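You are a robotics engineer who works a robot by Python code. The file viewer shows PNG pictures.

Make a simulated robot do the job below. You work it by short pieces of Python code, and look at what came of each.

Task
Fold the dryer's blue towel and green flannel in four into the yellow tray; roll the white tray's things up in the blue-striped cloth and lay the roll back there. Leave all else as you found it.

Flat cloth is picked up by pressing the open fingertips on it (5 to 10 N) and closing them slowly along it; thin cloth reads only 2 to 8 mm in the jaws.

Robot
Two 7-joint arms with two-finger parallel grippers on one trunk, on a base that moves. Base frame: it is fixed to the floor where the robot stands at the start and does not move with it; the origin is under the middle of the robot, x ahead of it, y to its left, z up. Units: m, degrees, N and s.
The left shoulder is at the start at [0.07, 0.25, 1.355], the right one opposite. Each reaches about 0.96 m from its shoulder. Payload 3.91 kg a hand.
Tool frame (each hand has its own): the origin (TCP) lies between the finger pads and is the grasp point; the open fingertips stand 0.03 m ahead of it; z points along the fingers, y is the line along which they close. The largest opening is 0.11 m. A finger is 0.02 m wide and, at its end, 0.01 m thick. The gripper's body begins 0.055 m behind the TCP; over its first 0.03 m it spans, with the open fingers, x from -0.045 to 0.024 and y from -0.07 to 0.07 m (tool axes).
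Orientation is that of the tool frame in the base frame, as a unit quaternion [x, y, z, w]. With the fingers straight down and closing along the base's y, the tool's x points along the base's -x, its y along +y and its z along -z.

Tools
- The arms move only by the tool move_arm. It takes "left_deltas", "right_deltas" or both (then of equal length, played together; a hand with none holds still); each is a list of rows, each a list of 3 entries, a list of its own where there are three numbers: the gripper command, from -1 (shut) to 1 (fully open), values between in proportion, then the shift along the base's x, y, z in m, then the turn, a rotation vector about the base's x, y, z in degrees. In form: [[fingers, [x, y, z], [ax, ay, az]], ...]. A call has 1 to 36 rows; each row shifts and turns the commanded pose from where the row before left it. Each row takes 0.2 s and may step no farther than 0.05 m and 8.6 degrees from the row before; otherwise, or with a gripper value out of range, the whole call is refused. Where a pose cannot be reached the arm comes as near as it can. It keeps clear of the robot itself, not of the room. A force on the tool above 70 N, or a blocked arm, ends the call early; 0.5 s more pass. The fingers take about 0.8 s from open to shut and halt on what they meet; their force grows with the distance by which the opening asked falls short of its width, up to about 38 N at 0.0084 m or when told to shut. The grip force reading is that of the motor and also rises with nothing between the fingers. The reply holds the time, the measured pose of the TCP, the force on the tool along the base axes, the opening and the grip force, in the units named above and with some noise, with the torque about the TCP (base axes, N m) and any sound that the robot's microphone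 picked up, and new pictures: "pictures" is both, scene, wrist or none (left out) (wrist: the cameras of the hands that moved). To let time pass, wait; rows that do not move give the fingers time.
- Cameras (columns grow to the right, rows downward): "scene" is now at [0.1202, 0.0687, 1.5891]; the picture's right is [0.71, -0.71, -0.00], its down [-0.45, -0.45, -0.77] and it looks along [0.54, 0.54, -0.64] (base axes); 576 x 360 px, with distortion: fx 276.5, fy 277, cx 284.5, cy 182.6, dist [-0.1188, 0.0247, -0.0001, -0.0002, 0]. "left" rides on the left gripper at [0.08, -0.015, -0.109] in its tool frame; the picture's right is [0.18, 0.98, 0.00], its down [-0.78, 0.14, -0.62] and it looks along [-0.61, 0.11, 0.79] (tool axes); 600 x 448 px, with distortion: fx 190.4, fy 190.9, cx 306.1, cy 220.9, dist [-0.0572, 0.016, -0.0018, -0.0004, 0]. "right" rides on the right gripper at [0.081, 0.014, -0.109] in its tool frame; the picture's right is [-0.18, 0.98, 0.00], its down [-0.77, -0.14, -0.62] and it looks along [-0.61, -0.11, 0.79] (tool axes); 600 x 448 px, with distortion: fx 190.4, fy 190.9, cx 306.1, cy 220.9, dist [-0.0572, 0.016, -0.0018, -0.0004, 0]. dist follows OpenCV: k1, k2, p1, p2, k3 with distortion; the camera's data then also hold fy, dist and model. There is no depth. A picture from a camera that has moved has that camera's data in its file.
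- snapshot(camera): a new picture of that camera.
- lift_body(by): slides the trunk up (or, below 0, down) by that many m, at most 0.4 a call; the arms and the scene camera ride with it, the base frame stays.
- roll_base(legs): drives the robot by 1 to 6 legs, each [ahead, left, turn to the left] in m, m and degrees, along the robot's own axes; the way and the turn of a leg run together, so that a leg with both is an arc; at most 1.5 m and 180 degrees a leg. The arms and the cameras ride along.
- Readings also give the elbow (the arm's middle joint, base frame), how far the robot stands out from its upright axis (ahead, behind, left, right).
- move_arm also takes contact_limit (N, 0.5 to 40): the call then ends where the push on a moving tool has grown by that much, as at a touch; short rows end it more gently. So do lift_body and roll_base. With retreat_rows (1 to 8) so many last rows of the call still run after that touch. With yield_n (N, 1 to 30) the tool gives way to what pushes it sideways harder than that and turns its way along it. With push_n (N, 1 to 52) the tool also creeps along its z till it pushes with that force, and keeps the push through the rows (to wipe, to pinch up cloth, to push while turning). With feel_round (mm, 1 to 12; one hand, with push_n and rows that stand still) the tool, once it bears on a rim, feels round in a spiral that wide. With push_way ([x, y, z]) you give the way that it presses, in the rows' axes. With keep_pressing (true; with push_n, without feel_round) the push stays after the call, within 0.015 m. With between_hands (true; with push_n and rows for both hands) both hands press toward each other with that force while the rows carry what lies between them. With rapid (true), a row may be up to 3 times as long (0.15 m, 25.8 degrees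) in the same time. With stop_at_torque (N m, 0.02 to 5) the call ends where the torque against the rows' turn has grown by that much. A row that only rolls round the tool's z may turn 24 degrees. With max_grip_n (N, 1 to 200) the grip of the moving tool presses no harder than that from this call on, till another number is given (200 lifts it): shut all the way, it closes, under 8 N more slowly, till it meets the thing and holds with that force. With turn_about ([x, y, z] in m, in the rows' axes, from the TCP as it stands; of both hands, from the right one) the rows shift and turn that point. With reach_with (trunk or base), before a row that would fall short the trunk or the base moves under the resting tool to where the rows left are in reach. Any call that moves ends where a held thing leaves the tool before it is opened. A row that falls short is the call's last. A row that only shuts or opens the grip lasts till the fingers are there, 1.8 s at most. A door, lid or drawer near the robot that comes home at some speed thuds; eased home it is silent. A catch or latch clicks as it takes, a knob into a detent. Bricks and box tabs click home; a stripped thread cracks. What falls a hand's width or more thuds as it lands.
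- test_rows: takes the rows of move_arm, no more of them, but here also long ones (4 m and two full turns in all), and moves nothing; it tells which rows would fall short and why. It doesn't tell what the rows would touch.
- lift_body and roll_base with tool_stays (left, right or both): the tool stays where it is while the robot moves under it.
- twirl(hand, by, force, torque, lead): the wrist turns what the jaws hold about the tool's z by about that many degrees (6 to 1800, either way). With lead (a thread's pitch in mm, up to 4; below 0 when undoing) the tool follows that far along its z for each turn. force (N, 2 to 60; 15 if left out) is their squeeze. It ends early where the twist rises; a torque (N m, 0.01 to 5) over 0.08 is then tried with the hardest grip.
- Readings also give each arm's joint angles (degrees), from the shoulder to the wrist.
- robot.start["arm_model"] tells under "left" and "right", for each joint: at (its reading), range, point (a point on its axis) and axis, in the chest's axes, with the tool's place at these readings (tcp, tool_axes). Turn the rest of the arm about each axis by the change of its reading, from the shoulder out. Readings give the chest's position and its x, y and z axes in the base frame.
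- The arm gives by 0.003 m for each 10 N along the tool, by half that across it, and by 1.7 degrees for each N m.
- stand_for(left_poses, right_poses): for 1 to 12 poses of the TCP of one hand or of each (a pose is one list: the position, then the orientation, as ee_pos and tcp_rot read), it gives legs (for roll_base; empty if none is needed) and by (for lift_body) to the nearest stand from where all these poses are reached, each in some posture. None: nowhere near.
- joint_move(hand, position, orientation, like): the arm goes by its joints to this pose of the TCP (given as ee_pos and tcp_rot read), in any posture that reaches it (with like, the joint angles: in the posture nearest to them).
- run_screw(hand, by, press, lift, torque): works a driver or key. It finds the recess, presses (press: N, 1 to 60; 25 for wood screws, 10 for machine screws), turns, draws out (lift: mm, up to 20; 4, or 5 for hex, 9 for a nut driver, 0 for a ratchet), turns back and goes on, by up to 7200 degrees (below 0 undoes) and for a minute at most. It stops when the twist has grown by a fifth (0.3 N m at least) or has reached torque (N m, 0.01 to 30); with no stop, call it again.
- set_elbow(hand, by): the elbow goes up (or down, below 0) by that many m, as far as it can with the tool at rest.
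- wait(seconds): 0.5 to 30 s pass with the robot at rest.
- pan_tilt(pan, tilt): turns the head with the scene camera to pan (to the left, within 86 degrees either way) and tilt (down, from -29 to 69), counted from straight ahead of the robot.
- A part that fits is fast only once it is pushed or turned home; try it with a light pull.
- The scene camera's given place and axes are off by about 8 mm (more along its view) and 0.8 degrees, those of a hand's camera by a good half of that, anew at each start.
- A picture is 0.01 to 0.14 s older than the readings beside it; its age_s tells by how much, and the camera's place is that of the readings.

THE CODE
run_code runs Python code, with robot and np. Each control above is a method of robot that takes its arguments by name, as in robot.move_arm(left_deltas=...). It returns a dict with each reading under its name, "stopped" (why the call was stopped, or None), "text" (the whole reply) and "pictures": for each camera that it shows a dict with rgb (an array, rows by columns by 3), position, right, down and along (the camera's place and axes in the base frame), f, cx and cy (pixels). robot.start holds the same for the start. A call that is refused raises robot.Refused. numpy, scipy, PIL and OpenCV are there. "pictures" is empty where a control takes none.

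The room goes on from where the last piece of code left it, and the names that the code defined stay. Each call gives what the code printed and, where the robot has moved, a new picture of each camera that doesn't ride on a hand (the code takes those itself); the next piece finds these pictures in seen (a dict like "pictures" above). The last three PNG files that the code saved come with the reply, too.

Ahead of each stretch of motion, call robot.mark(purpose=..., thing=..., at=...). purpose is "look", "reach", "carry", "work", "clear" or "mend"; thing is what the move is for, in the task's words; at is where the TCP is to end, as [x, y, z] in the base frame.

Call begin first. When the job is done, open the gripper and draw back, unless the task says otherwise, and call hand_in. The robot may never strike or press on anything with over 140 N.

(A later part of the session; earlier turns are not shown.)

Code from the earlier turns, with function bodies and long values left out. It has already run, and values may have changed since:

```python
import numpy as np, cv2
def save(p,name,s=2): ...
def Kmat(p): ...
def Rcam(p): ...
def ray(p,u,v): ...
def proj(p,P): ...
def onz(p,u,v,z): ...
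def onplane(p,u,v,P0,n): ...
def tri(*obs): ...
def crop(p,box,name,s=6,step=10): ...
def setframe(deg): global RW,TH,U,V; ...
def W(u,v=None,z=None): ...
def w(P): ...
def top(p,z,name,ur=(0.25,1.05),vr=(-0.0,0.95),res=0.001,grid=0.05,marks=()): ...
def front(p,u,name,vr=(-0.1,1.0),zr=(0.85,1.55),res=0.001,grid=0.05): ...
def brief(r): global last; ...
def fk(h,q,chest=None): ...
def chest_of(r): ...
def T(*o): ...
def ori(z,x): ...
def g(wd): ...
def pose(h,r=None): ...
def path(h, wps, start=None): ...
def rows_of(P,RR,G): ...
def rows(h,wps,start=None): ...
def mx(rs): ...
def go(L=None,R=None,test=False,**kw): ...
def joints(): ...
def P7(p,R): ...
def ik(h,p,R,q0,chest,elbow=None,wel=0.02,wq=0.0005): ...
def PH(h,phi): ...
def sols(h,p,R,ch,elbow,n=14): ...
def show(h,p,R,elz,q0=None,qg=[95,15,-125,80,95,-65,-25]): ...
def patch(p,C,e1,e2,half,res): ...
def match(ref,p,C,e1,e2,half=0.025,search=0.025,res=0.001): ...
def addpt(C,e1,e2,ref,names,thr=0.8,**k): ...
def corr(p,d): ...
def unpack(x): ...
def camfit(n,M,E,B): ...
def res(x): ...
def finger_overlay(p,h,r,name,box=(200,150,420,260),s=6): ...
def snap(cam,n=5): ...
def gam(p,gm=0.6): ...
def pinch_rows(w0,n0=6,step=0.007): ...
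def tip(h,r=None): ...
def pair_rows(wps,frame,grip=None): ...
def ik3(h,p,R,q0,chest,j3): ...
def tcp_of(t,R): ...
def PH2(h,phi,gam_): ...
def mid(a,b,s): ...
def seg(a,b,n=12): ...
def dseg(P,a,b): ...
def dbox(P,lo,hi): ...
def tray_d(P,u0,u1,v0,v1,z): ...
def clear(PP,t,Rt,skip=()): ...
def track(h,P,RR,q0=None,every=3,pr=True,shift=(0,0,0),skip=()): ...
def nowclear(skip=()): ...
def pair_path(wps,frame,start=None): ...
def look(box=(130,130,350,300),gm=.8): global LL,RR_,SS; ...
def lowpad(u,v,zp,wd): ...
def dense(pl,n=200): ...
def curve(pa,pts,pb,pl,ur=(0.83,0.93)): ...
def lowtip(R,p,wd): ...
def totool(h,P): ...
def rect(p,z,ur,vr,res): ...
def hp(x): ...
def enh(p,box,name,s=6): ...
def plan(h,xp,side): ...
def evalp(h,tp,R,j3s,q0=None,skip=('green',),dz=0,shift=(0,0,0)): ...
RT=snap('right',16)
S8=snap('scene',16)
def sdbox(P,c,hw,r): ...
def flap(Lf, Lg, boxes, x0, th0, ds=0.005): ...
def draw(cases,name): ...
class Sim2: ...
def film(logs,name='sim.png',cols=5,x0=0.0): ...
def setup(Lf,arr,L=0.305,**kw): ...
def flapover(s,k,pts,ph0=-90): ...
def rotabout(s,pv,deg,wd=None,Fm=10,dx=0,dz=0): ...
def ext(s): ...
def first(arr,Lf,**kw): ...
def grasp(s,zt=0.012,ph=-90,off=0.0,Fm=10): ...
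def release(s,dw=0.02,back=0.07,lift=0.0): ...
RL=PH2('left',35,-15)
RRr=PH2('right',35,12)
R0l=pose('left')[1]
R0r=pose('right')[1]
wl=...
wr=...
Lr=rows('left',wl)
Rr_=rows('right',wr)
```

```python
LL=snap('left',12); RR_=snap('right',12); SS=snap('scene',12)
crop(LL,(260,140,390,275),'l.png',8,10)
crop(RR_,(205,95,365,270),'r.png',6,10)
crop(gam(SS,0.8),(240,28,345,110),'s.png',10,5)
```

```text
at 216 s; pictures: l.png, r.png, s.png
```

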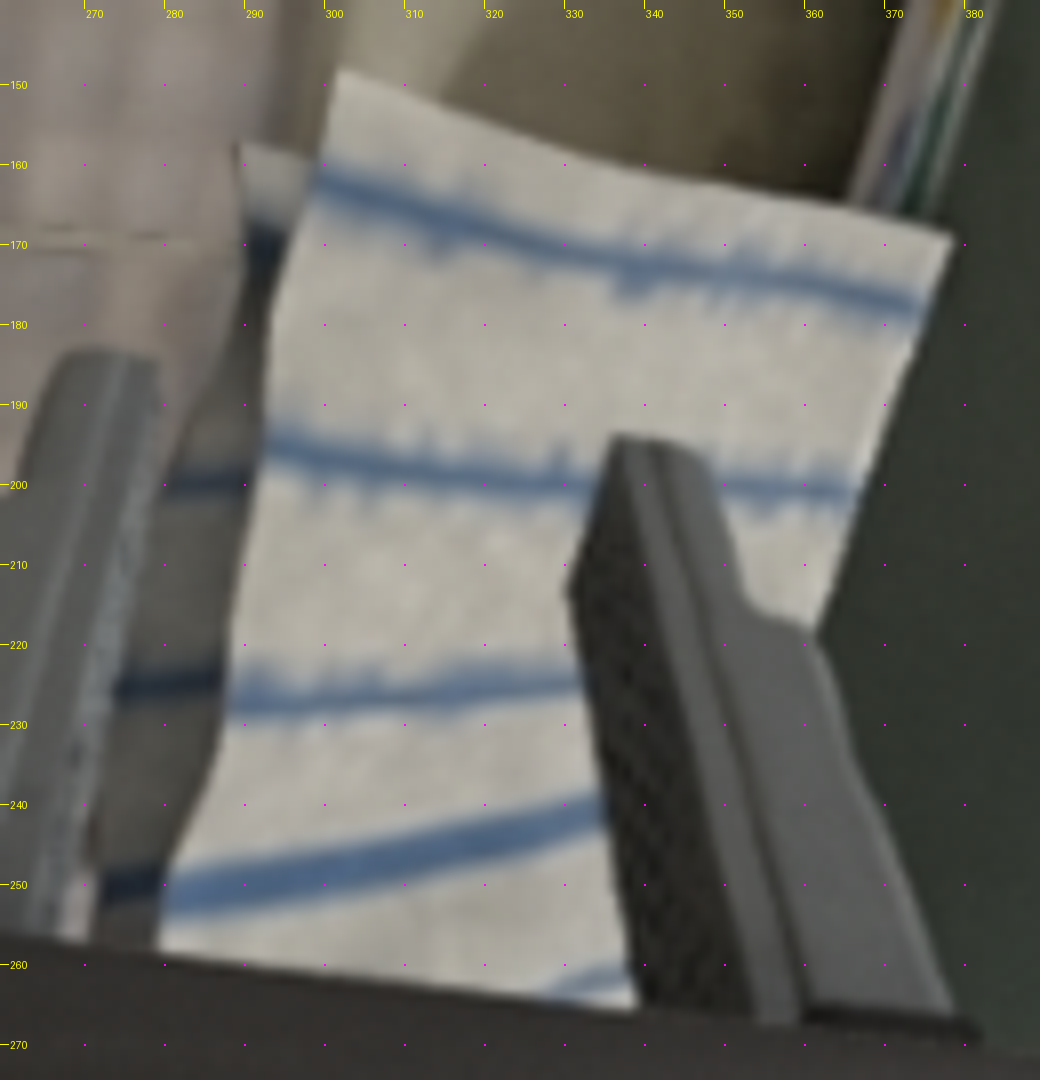

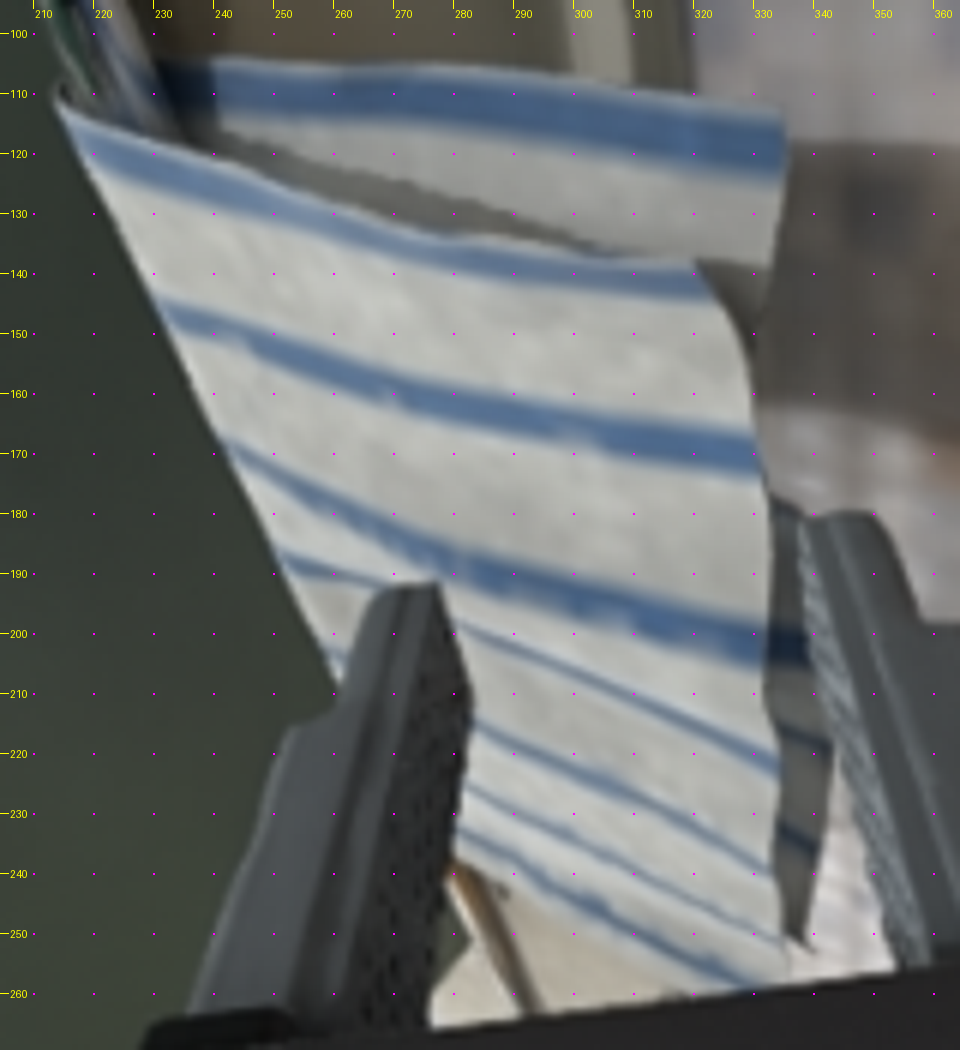

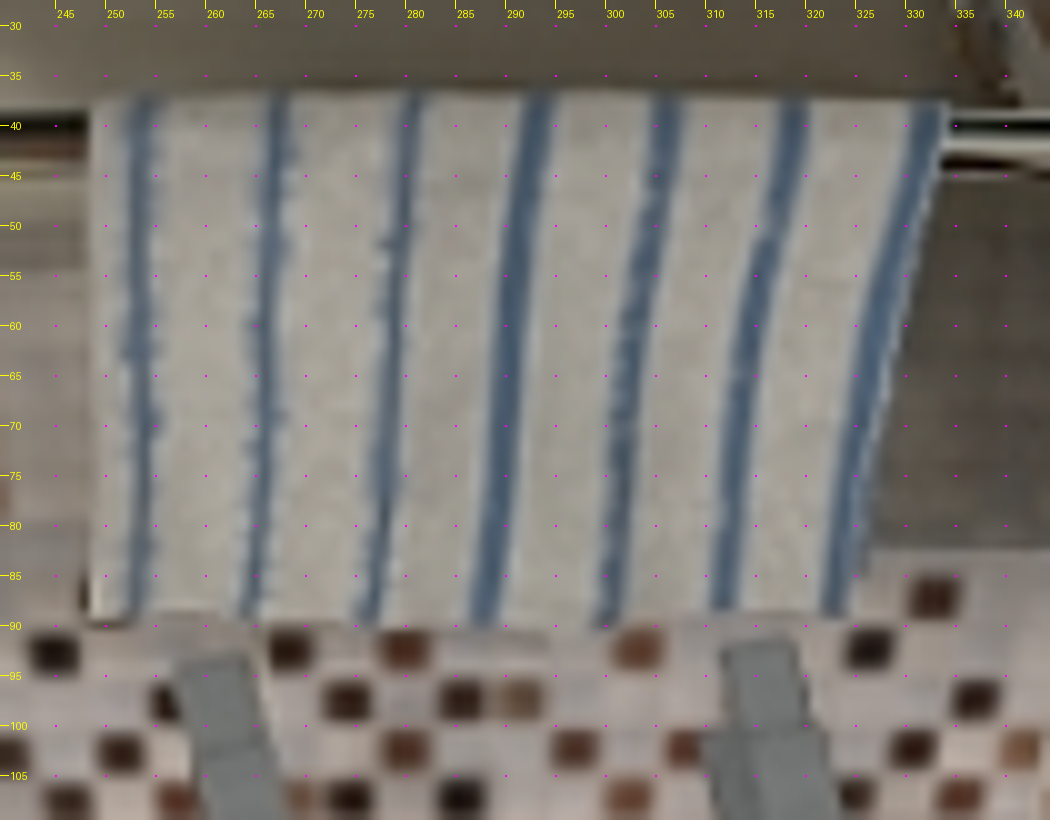

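```python
Lp={0:(301.5,148),1:(298.5,162.5),2:(292.5,194.5),3:(288,227.5),4:(280,251)}
Rp_={7:(321.5,141.5),6:(330.5,171),5:(332,203),4:(334,222.5),3:(333.3,240),2:(335,252)}
Sp={0:(248.5,89.5),1:(252.5,89.5),2:(264.3,89.2),3:(276,90),4:(287.7,90.2),5:(299.7,90.3),6:(311.5,88.8),7:(322.7,89.3)}
for k in range(8):
    o=[]
    if k in Lp: o.append(('LS',T((LL,*Lp[k]),(SS,*Sp[k]))))
    if k in Rp_: o.append(('RS',T((RR_,*Rp_[k]),(SS,*Sp[k]))))
    if k in Lp and k in Rp_: o.append(('LR',T((LL,*Lp[k]),(RR_,*Rp_[k]))))
    print(k,o)
print('back4',T((LL,271,250.5),(RR_,343,218.5)),'back3',T((LL,273,225.5),(RR_,340.3,236)),'back0',T((LL,289,157.5),(RT,239,230.5)))
print('backBR',T((RR_,335.5,112.5),(RT,194.5,172.5)),T((RR_,335.5,112.5),(SS,326.3,85)))
print('top',T((LL,378.5,169),(SS,248.5,38)),T((RR_,214,111.5),(SS,334,38)))
for nm,p,px in [('L',LL,(279,184)),('R',RR_,(337.5,180.5))]:
    pass
print('upper tips in scene',T((LL,341,194),(SS,259.7,93)),T((RR_,272,192),(SS,315.3,91.5)))
for h in ['left','right']:
    p,R=pose(h); print(h,[np.round(p+w(R.apply((0,s*0.027,0.03))),4) for s in (1,-1)])
```

```text
0 [('LS', (array([0.8754, 0.5217, 1.117 ]), [0.002, 0.002]))]
1 [('LS', (array([0.8759, 0.5095, 1.1167]), [0.0012, 0.0012]))]
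2 [('LS', (array([0.8779, 0.477 , 1.1169]), [0.0022, 0.0022])), ('RS', (array([0.8746, 0.4777, 1.1116]), [0.0063, 0.0063])), ('LR', (array([0.8709, 0.482 , 1.1092]), [0.0025, 0.0025]))]
3 [('LS', (array([0.8751, 0.4429, 1.1159]), [0.0014, 0.0014])), ('RS', (array([0.873 , 0.4444, 1.1109]), [0.0055, 0.0055])), ('LR', (array([0.8698, 0.4481, 1.1092]), [0.0025, 0.0025]))]
4 [('LS', (array([0.8801, 0.4102, 1.1133]), [0.0023, 0.0023])), ('RS', (array([0.8765, 0.411 , 1.1092]), [0.0048, 0.0048])), ('LR', (array([0.8757, 0.4169, 1.1085]), [0.0019, 0.0019]))]
5 [('RS', (array([0.8763, 0.3772, 1.1094]), [0.005, 0.005]))]
6 [('RS', (array([0.8836, 0.3428, 1.1117]), [0.0041, 0.0041]))]
7 [('RS', (array([0.8786, 0.311 , 1.1142]), [0.0035, 0.0035]))]
back4 (array([0.8836, 0.4143, 1.1012]), [0.0027, 0.0027]) back3 (array([0.88  , 0.4463, 1.101 ]), [0.0002, 0.0002]) back0 (array([0.8916, 0.5118, 1.1136]), [0.0023, 0.0023])
backBR (array([0.8976, 0.3003, 1.109 ]), [0.0014, 0.0014]) (array([0.9044, 0.2982, 1.114 ]), [0.0042, 0.0042])
top (array([0.8804, 0.5113, 1.2589]), [0.002, 0.002]) (array([0.8842, 0.297 , 1.2581]), [0.004, 0.004])
upper tips in scene (array([0.831 , 0.4896, 1.1322]), [0.0049, 0.0049]) (array([0.8299, 0.3362, 1.1362]), [0.0005, 0.0005])
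left [array([0.83  , 0.4869, 1.1305]), array([0.8609, 0.4866, 1.0862])]
right [array([0.86  , 0.3416, 1.0864]), array([0.8289, 0.3417, 1.1305])]
at 216 s; pictures: none, as the robot has not moved
```

```python
def ray(p,px):
    a=w(onz(p,px[0],px[1],1.2)) if False else None
    c=w(p['position']); q=np.array(onz(p,px[0],px[1],1.2),float); return c,q
print(onz(LL,298.5,162.5,1.1167), w(LL['position']))
def atz(p,px,z):
    return np.round(np.array(onz(p,px[0],px[1],z)),4)
for nm,px in [('f0',(301.5,148)),('f1',(298.5,162.5)),('f1.5',(293.5,178)),('f2',(292.5,194.5)),('f3',(288,227.5)),('b0',(289,157.5)),('b1',(290,170)),('b1.5',(287,184)),('b2',(280,200.5)),('b3',(273,225.5))]:
    print('L',nm,[atz(LL,px,z) for z in (1.105,1.110,1.115)])
for nm,px in [('f7',(321.5,141.5)),('f6.5',(329,155)),('f6',(330.5,171)),('f5',(332,203)),('f4',(334,222.5)),('b7',(335.5,118)),('b6.5',(332,143)),('b5',(343,203)),('b4',(343,218.5))]:
    print('R',nm,[atz(RR_,px,z) for z in (1.105,1.110,1.115)])
crop(gam(RR_,0.7),(310,105,360,215),'r.png',10,5)
```

```text
Traceback (most recent call last):
  File "code106", line 4, in <module>
    print(onz(LL,298.5,162.5,1.1167), w(LL['position']))
          ~~~^^^^^^^^^^^^^^^^^^^^^^^
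  File "code2", line 25, in onz
    o,d=ray(p,u,v); return o+d*(z-o[2])/d[2]
        ~~~^^^^^^^
TypeError: ray() takes 2 positional arguments but 3 were given
at 216 s; pictures: none, as the robot has not moved
```

```python
import cv2
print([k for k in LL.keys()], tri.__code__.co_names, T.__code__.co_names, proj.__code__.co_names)
def ray(p,u,v):
    K=np.array([[p['f'],0,p['cx']],[0,p.get('fy',p['f']),p['cy']],[0,0,1.]])
    x=cv2.undistortPointsIter(np.array([[[u,v]]],float),K,np.array(p['dist'],float),None,None,(cv2.TERM_CRITERIA_COUNT,60,0))[0,0]
    d=x[0]*np.array(p['right'])+x[1]*np.array(p['down'])+np.array(p['along'])
    return np.array(p['position'],float),d/np.linalg.norm(d)
print(T((LL,298.5,162.5),(SS,252.5,89.5)), proj(LL,onz(LL,50,40,1.0)))
def atz(p,px,z): return np.round(w(onz(p,px[0],px[1],z)),4)
for nm,px in [('f0',(301.5,148)),('f1',(298.5,162.5)),('f1.5',(293.5,178)),('f2',(292.5,194.5)),('f3',(288,227.5)),('b0',(289,157.5)),('b1',(290,170)),('b1.5',(287,184)),('b2',(280,200.5)),('b3',(273,225.5))]:
    print('L',nm,[atz(LL,px,z) for z in (1.105,1.110,1.115)])
for nm,px in [('f7',(321.5,141.5)),('f6.5',(329,155)),('f6',(330.5,171)),('f5',(332,203)),('f4',(334,222.5)),('b7',(335.5,118)),('b6.5',(332,143)),('b5',(343,203)),('b4',(343,218.5))]:
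    print('R',nm,[atz(RR_,px,z) for z in (1.105,1.110,1.115)])
crop(gam(RR_,0.7),(310,105,360,215),'r.png',10,5)
```

```text
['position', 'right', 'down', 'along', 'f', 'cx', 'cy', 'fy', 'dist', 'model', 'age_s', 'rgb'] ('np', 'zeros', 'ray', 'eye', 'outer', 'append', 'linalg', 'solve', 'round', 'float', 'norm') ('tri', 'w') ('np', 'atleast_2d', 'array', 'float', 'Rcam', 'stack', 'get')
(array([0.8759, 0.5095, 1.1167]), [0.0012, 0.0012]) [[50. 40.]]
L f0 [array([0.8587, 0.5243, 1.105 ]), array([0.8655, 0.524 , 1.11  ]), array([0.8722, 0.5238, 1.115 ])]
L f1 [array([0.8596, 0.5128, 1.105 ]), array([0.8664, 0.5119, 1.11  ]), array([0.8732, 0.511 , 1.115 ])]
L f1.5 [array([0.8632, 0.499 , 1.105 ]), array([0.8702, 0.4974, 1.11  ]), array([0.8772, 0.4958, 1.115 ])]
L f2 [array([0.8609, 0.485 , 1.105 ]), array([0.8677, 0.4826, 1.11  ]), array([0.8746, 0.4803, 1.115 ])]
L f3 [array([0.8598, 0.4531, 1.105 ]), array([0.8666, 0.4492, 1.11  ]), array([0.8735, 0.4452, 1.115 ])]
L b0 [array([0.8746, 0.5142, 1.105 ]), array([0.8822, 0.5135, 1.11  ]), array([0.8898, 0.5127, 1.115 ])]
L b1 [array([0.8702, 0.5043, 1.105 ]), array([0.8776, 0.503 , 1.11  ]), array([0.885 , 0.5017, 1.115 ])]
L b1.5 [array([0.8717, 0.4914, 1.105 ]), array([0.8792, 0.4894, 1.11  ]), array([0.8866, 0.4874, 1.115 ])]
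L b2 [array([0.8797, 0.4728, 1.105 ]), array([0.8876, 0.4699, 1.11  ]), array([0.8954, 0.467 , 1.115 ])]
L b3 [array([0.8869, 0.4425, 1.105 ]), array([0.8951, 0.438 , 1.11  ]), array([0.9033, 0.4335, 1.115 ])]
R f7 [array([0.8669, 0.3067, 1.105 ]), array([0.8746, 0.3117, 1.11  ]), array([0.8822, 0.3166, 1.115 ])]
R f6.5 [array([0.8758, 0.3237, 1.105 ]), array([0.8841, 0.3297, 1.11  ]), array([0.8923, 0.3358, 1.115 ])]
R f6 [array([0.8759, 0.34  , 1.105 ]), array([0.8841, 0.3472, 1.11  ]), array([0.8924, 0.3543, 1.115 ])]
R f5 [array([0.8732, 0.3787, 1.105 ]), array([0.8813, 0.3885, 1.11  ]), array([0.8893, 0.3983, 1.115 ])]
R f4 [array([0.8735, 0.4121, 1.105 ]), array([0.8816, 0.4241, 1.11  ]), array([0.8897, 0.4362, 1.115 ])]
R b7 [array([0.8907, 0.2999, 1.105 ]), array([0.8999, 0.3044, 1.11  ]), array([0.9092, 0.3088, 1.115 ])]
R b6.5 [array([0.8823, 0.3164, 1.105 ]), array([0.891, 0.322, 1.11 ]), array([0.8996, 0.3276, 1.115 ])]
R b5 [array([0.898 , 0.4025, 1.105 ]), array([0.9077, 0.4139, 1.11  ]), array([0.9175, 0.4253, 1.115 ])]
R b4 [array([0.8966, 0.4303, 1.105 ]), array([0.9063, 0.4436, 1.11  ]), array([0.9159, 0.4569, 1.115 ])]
at 216 s; pictures: r.png
```

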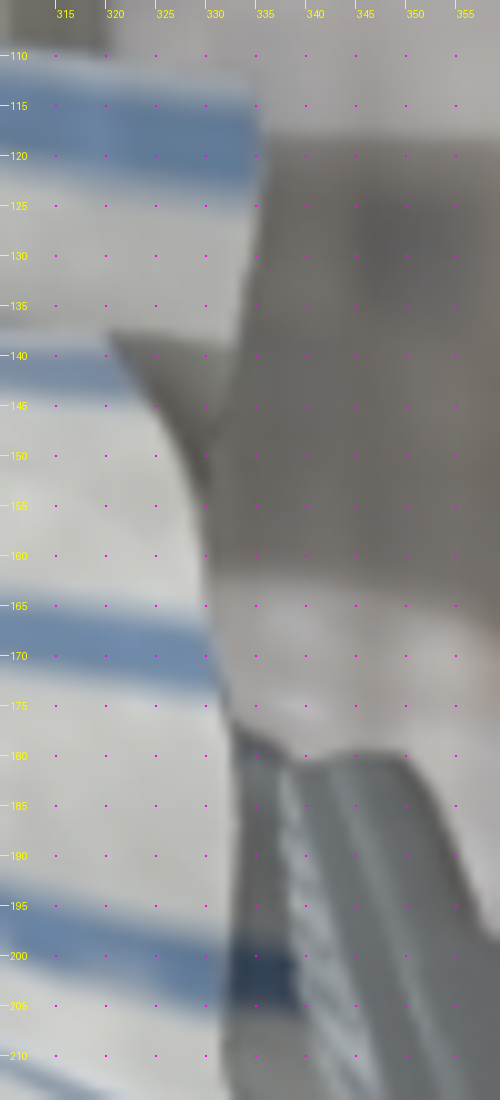

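```python
LL0,RR0=LL,RR_
pl=lowtip(RL,(0.881,0.520,1.102),0.045); prr=lowtip(RRr,(0.885,0.308,1.097),0.045)
print(pl+w(RL.apply((0,-0.0225,0.03))), prr+w(RRr.apply((0,0.0225,0.03))))
wl=[(pl,RL,g(0.045),5)]; wr=[(prr,RRr,g(0.045),5)]
track('left',*path('left',wl)[:2],skip=('green','striped'),every=5); track('right',*path('right',wr)[:2],skip=('green','striped'),every=5)
robot.mark(purpose='reach',thing='blue-striped cloth',at=list(W(*pl)))
r=go(rows('left',wl),rows('right',wr))
LL=snap('left',12); RR_=snap('right',12); SS=snap('scene',12)
crop(LL,(250,150,380,275),'l.png',8,10)
crop(RR_,(250,140,380,265),'r.png',8,10)
crop(gam(SS,0.8),(240,28,345,110),'s.png',10,5)
```

```text
[0.881 0.52  1.102] [0.885 0.308 1.097]
left 5 [  79    5 -121   56  -30  -94   48] 0.000 el [0.49 0.7  1.2 ] [(0.072, 'fore', 'yellow'), (0.074, 'cam', 'yellow')]
  worst (0.067, 'cam', 'yellow')
right 5 [ 34  -8  -1  63 -24  29 -77] 0.000 el [0.33 0.23 0.97] [(0.051, 'fore', 'white'), (0.061, 'fore', 'dryer')]
  worst (0.048, 'fore', 'white')
t=218.2 stopped=None
 left room [0.8452 0.5127 1.1025] F [0.5 0.2 0.1] w=0.0443 g=0.1
 right room [0.8483 0.3028 1.0979] F [-0.9 -0.3  0.1] w=0.0456 g=0.0
at 218 s; pictures: scene, l.png, r.png, s.png
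```

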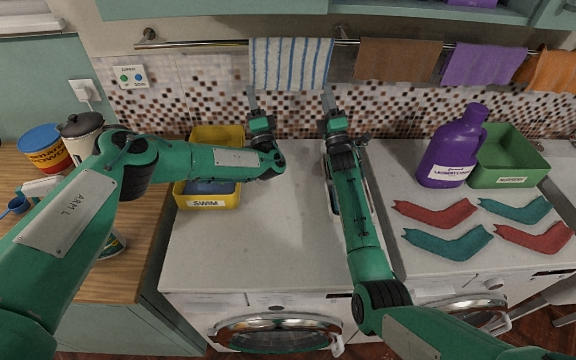

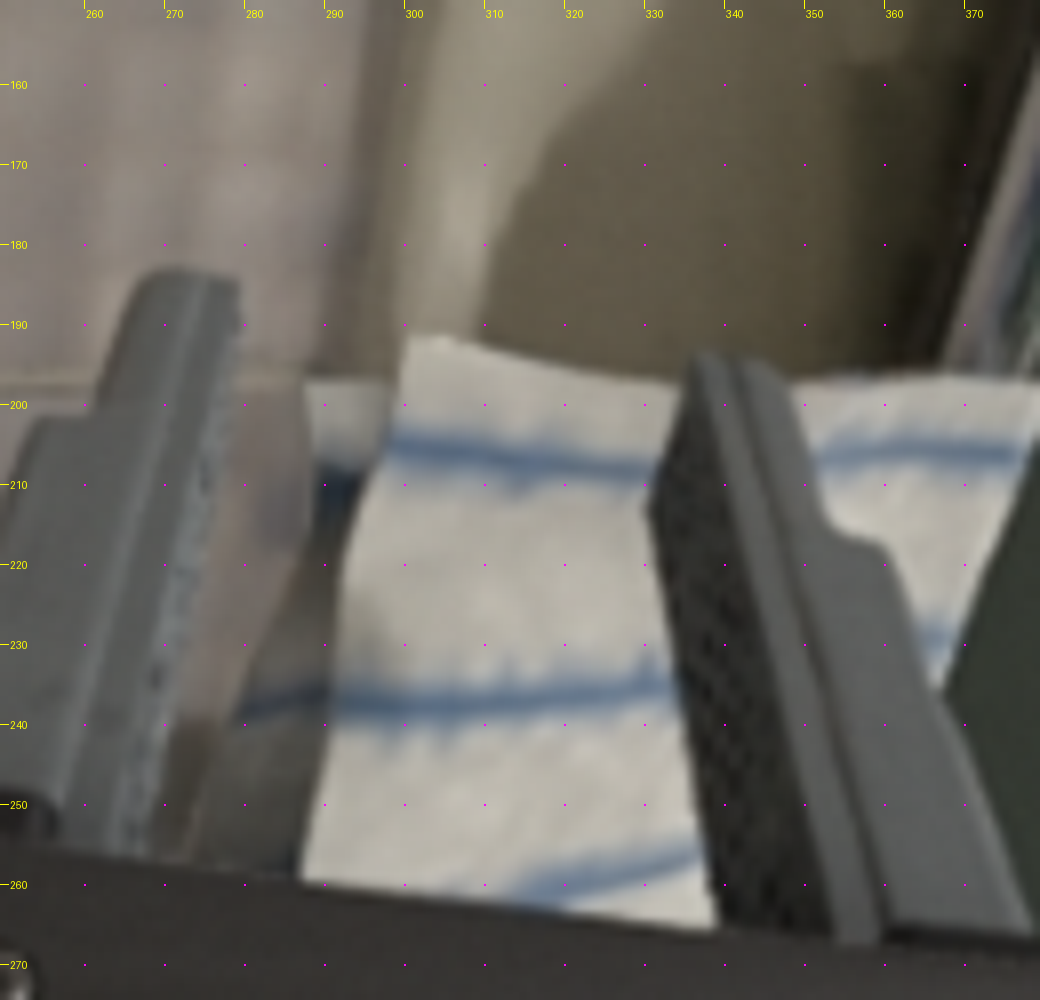

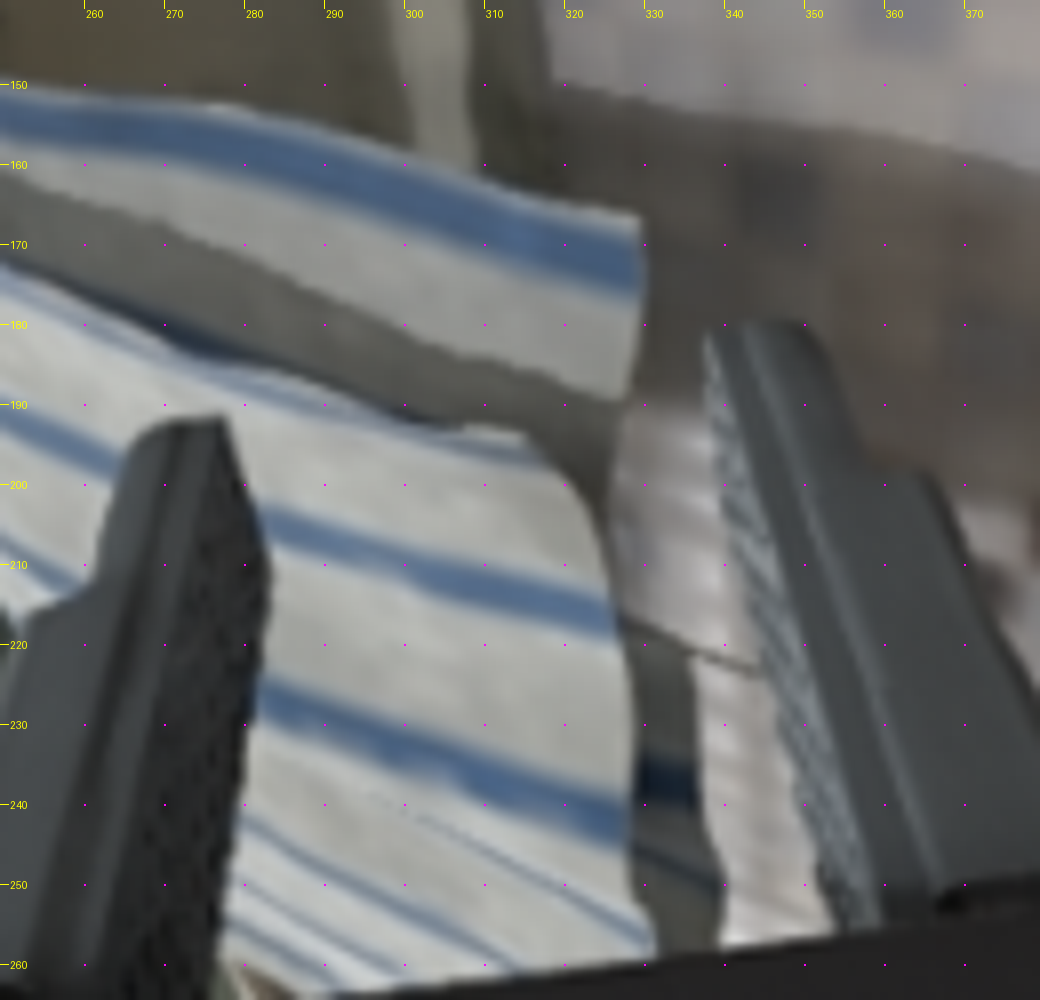

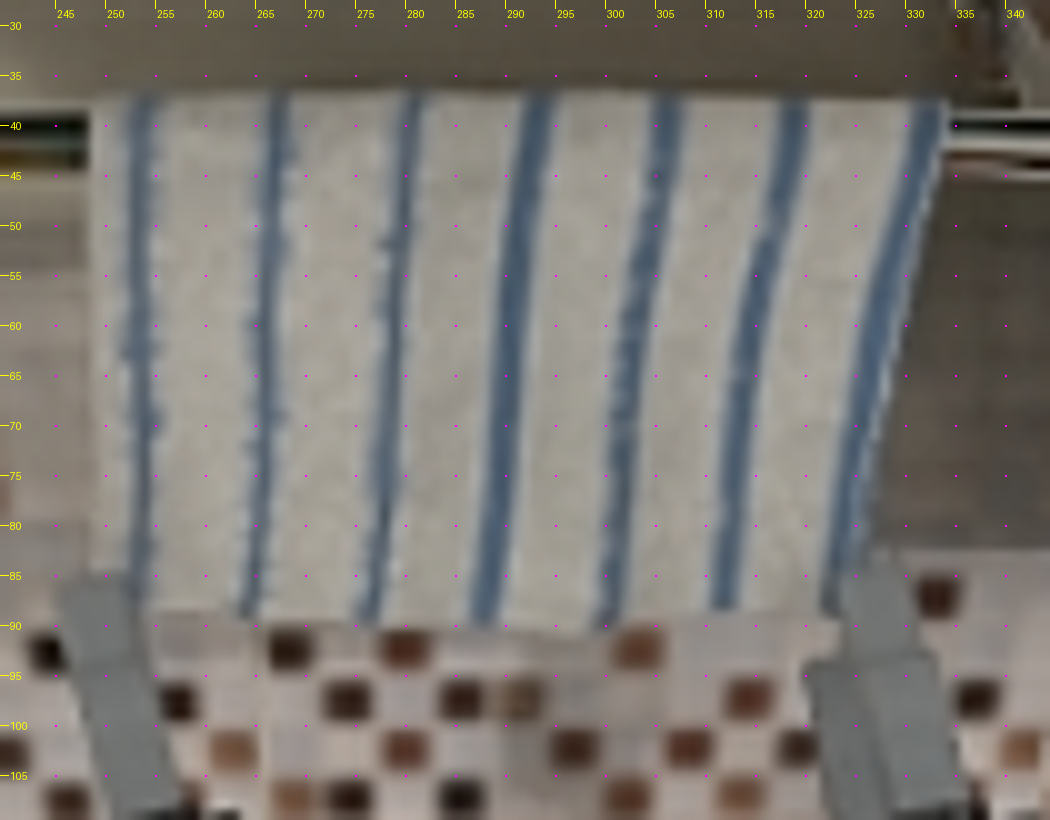

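```python
for nm,a,b in [('f0',(301.5,148),(300.5,191.5)),('f1',(298.5,162.5),(298,205)),('f2',(292.5,194.5),(290.7,236.5)),('b0',(289,157.5),(287.3,197)),('b1',(290,170),(288.5,210.5)),('b2',(280,200.5),(278.7,238.8))]:
    print('L',nm,T((LL0,*a),(LL,*b)))
for nm,a,b in [('fc',(320,137.5),(315,193.5)),('f6',(330.5,171),(326.3,217)),('f5',(332,203),(328,243)),('bc',(335.5,112.5),(329.3,166.5)),('b7',(335,125.5),(329.5,177))]:
    print('R',nm,T((RR0,*a),(RR_,*b)))
# lower pad tip corners as seen by each camera, on the pad plane
for h,p,px,sg in [('left',LL,(279.3,184.5),-1),('right',RR_,(337.3,181),1)]:
    P,R=pose(h); o,d=ray(p,*px); xa=R.apply((1,0,0)); c=W(*P)+0.01*xa; q=o+d*((c-o)@xa)/(d@xa); print(h,w(q).round(4),R.inv().apply(q-W(*P)).round(4), (P+w(R.apply((0.01,sg*0.0225,0.03)))).round(4),(P+w(R.apply((-0.01,sg*0.0225,0.03)))).round(4))
```

```text
L f0 (array([0.8759, 0.5236, 1.1177]), [0.0001, 0.0001])
L f1 (array([0.8789, 0.5103, 1.1194]), [0.0002, 0.0002])
L f2 (array([0.8785, 0.4791, 1.1173]), [0.0004, 0.0004])
L b0 (array([0.896, 0.512, 1.119]), [0.0001, 0.0001])
L b1 (array([0.8899, 0.5008, 1.1182]), [0.0001, 0.0001])
L b2 (array([0.8988, 0.4657, 1.1172]), [0.0, 0.0])
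R fc (array([0.8731, 0.3075, 1.1096]), [0.0003, 0.0003])
R f6 (array([0.8797, 0.3432, 1.1068]), [0.0005, 0.0005])
R f5 (array([0.872 , 0.3771, 1.1039]), [0.0003, 0.0003])
R bc (array([0.9008, 0.3003, 1.1102]), [0.0001, 0.0001])
R b7 (array([0.8991, 0.3103, 1.1102]), [0.0002, 0.0002])
left [0.8772 0.5292 1.097 ] [ 0.01   -0.0228  0.0264] [0.8798 0.5301 1.0992] [0.884  0.5108 1.1021]
right [0.884  0.2984 1.0939] [0.01   0.0237 0.0253] [0.887  0.2993 1.0975] [0.8835 0.3189 1.0952]
at 218 s; pictures: none, as the robot has not moved
```

```python
wl=[(lowtip(RL,(0.887,0.520,1.112),0.045),RL,g(0.045),2),(lowtip(RL,(0.887,0.519,1.130),0.045),RL,g(0.045),3),(lowtip(RL,(0.884,0.503,1.133),0.045),RL,g(0.045),3)]
wr=[(lowtip(RRr,(0.889,0.308,1.104),0.045),RRr,g(0.045),2),(lowtip(RRr,(0.889,0.309,1.121),0.045),RRr,g(0.045),3),(lowtip(RRr,(0.886,0.326,1.125),0.045),RRr,g(0.045),3)]
r=go(rows('left',wl),rows('right',wr))
LL=snap('left',12); RR_=snap('right',12); SS=snap('scene',12)
crop(LL,(250,150,380,275),'l.png',8,10)
crop(RR_,(250,130,380,265),'r.png',8,10)
crop(gam(SS,0.8),(240,28,345,110),'s.png',10,5)
```

```text
t=220.3 stopped=None
 left room [0.8468 0.4945 1.1356] F [0.5 0.2 0. ] w=0.0443 g=0.0
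 right room [0.8493 0.3193 1.127 ] F [-0.7 -0.7  0. ] w=0.0456 g=0.1
at 220 s; pictures: scene, l.png, r.png, s.png
```

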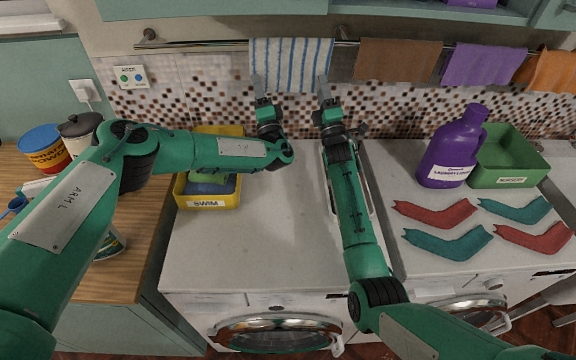

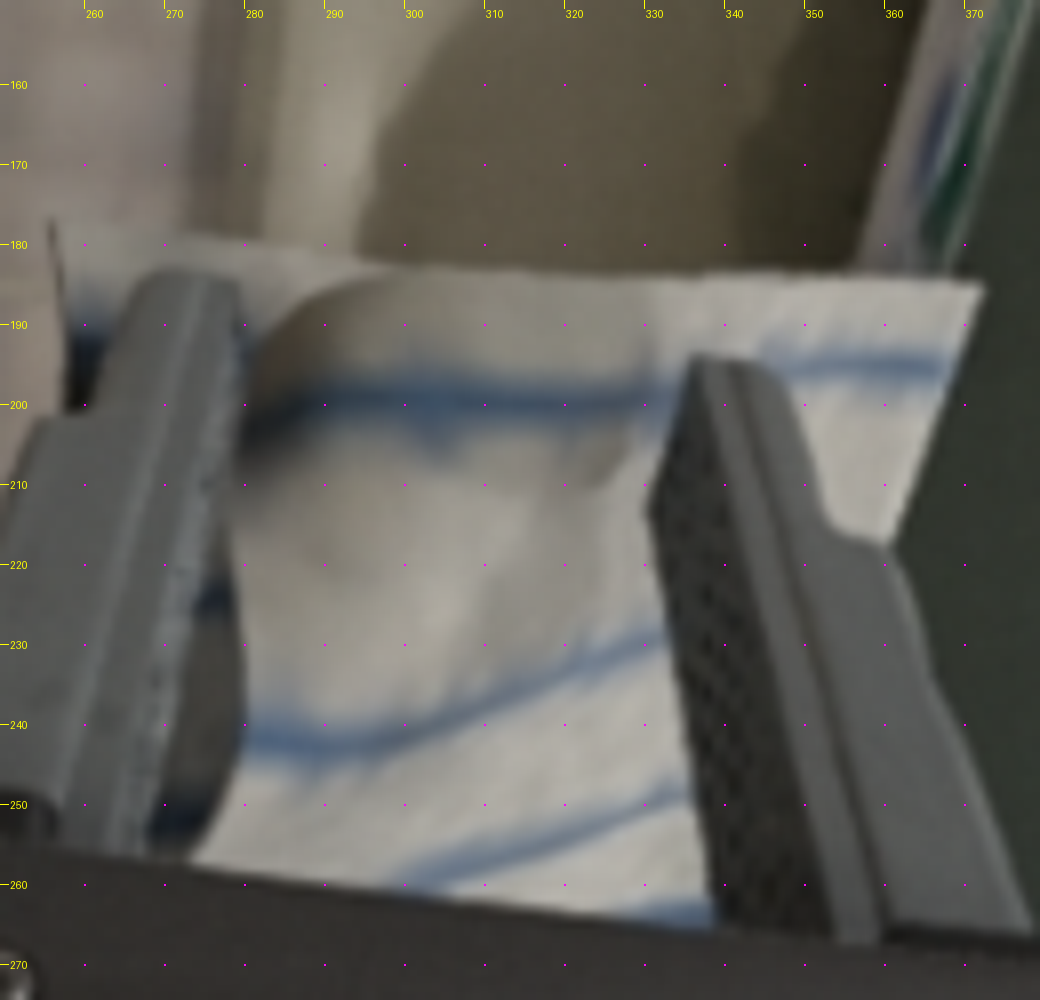

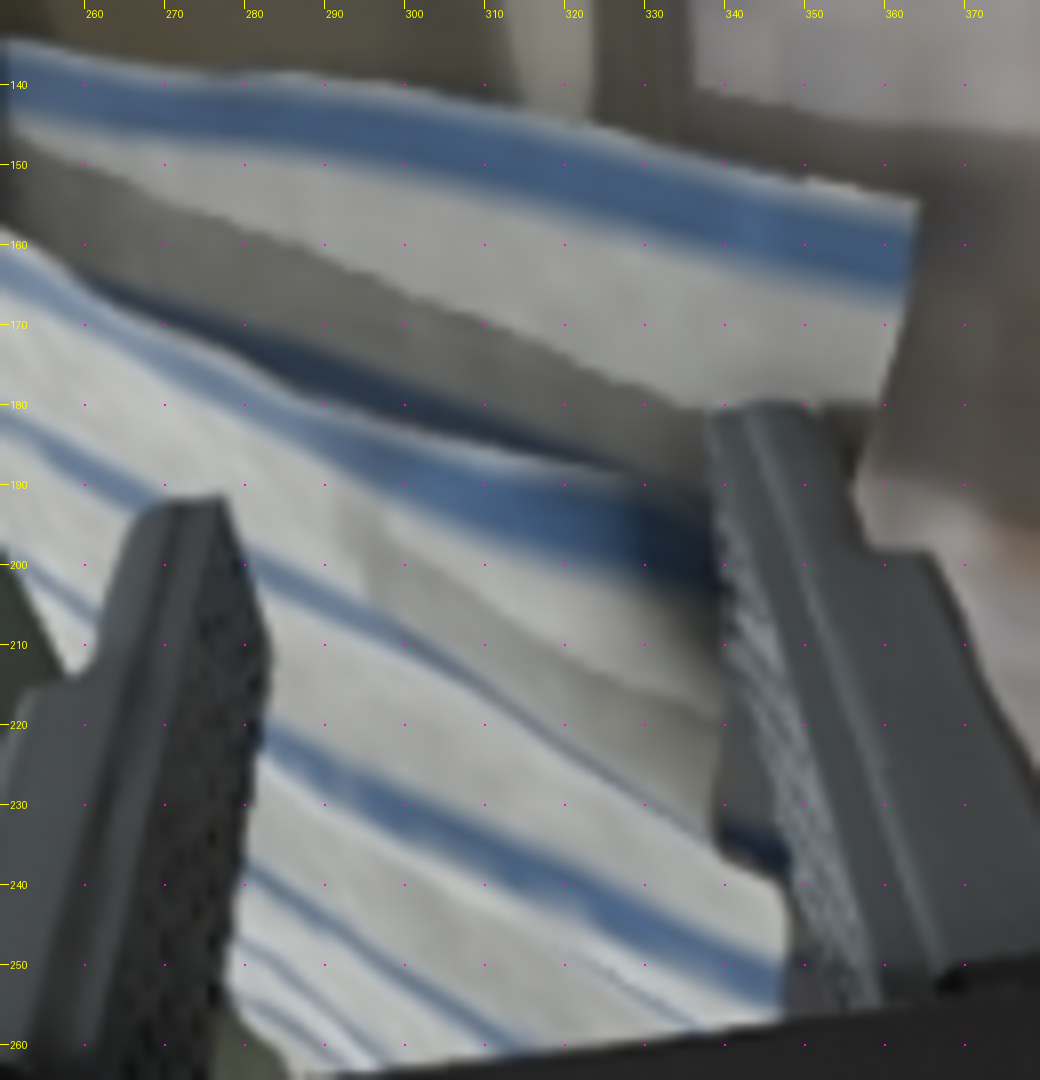

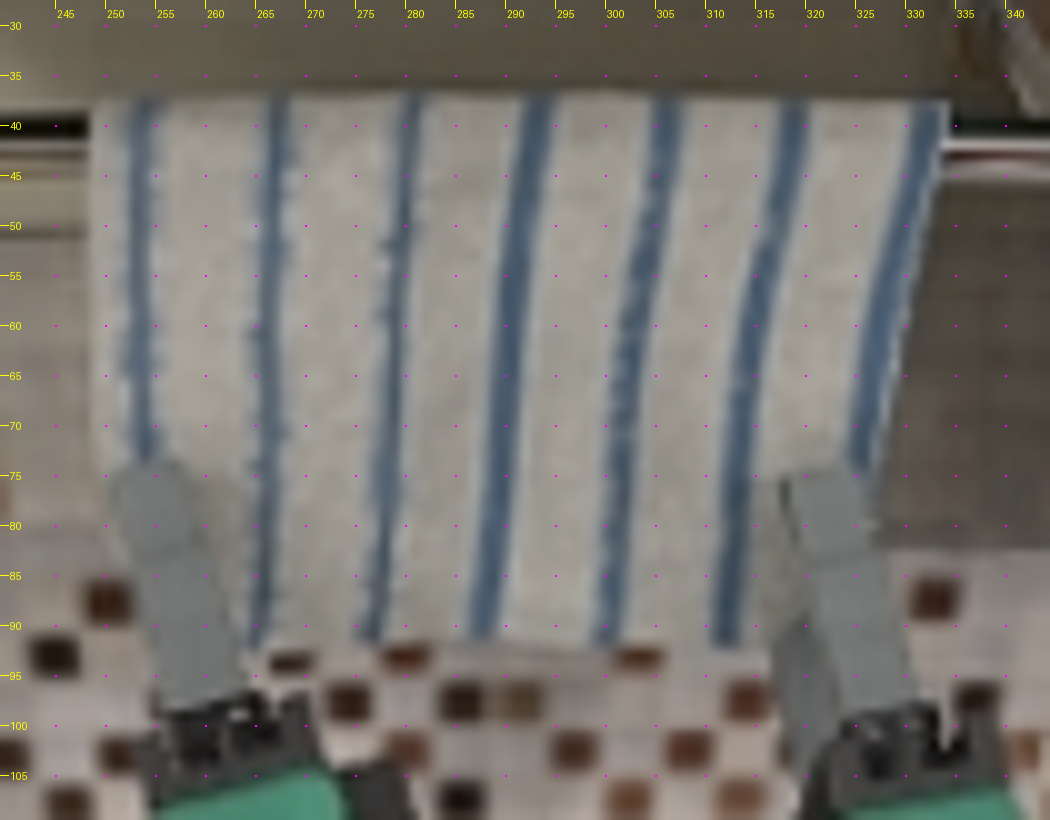

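```python
def closing(R,p,ws): return [(lowtip(R,p,max(x,0.004)),R,g(x) if x>0 else -1,n) for x,n in ws]
ws=[(0.024,3),(0.006,3),(0,2),(0,1)]
wl=closing(RL,(0.884,0.503,1.132),ws); wr=closing(RRr,(0.886,0.326,1.124),ws)
r=go(rows('left',wl),rows('right',wr))
LL=snap('left',12); RR_=snap('right',12); SS=snap('scene',12)
crop(LL,(250,150,380,275),'l.png',8,10)
crop(RR_,(250,130,380,265),'r.png',8,10)
crop(gam(SS,0.8),(240,28,345,110),'s.png',10,5)
```

```text
t=222.9 stopped=None
 left room [0.8594 0.4955 1.1169] F [ 0.5  0.4 -0.1] w=0.0024 g=37.7
 right room [0.8601 0.3202 1.1088] F [-0.9 -0.7  0.1] w=0.0022 g=37.8
at 223 s; pictures: scene, l.png, r.png, s.png
```

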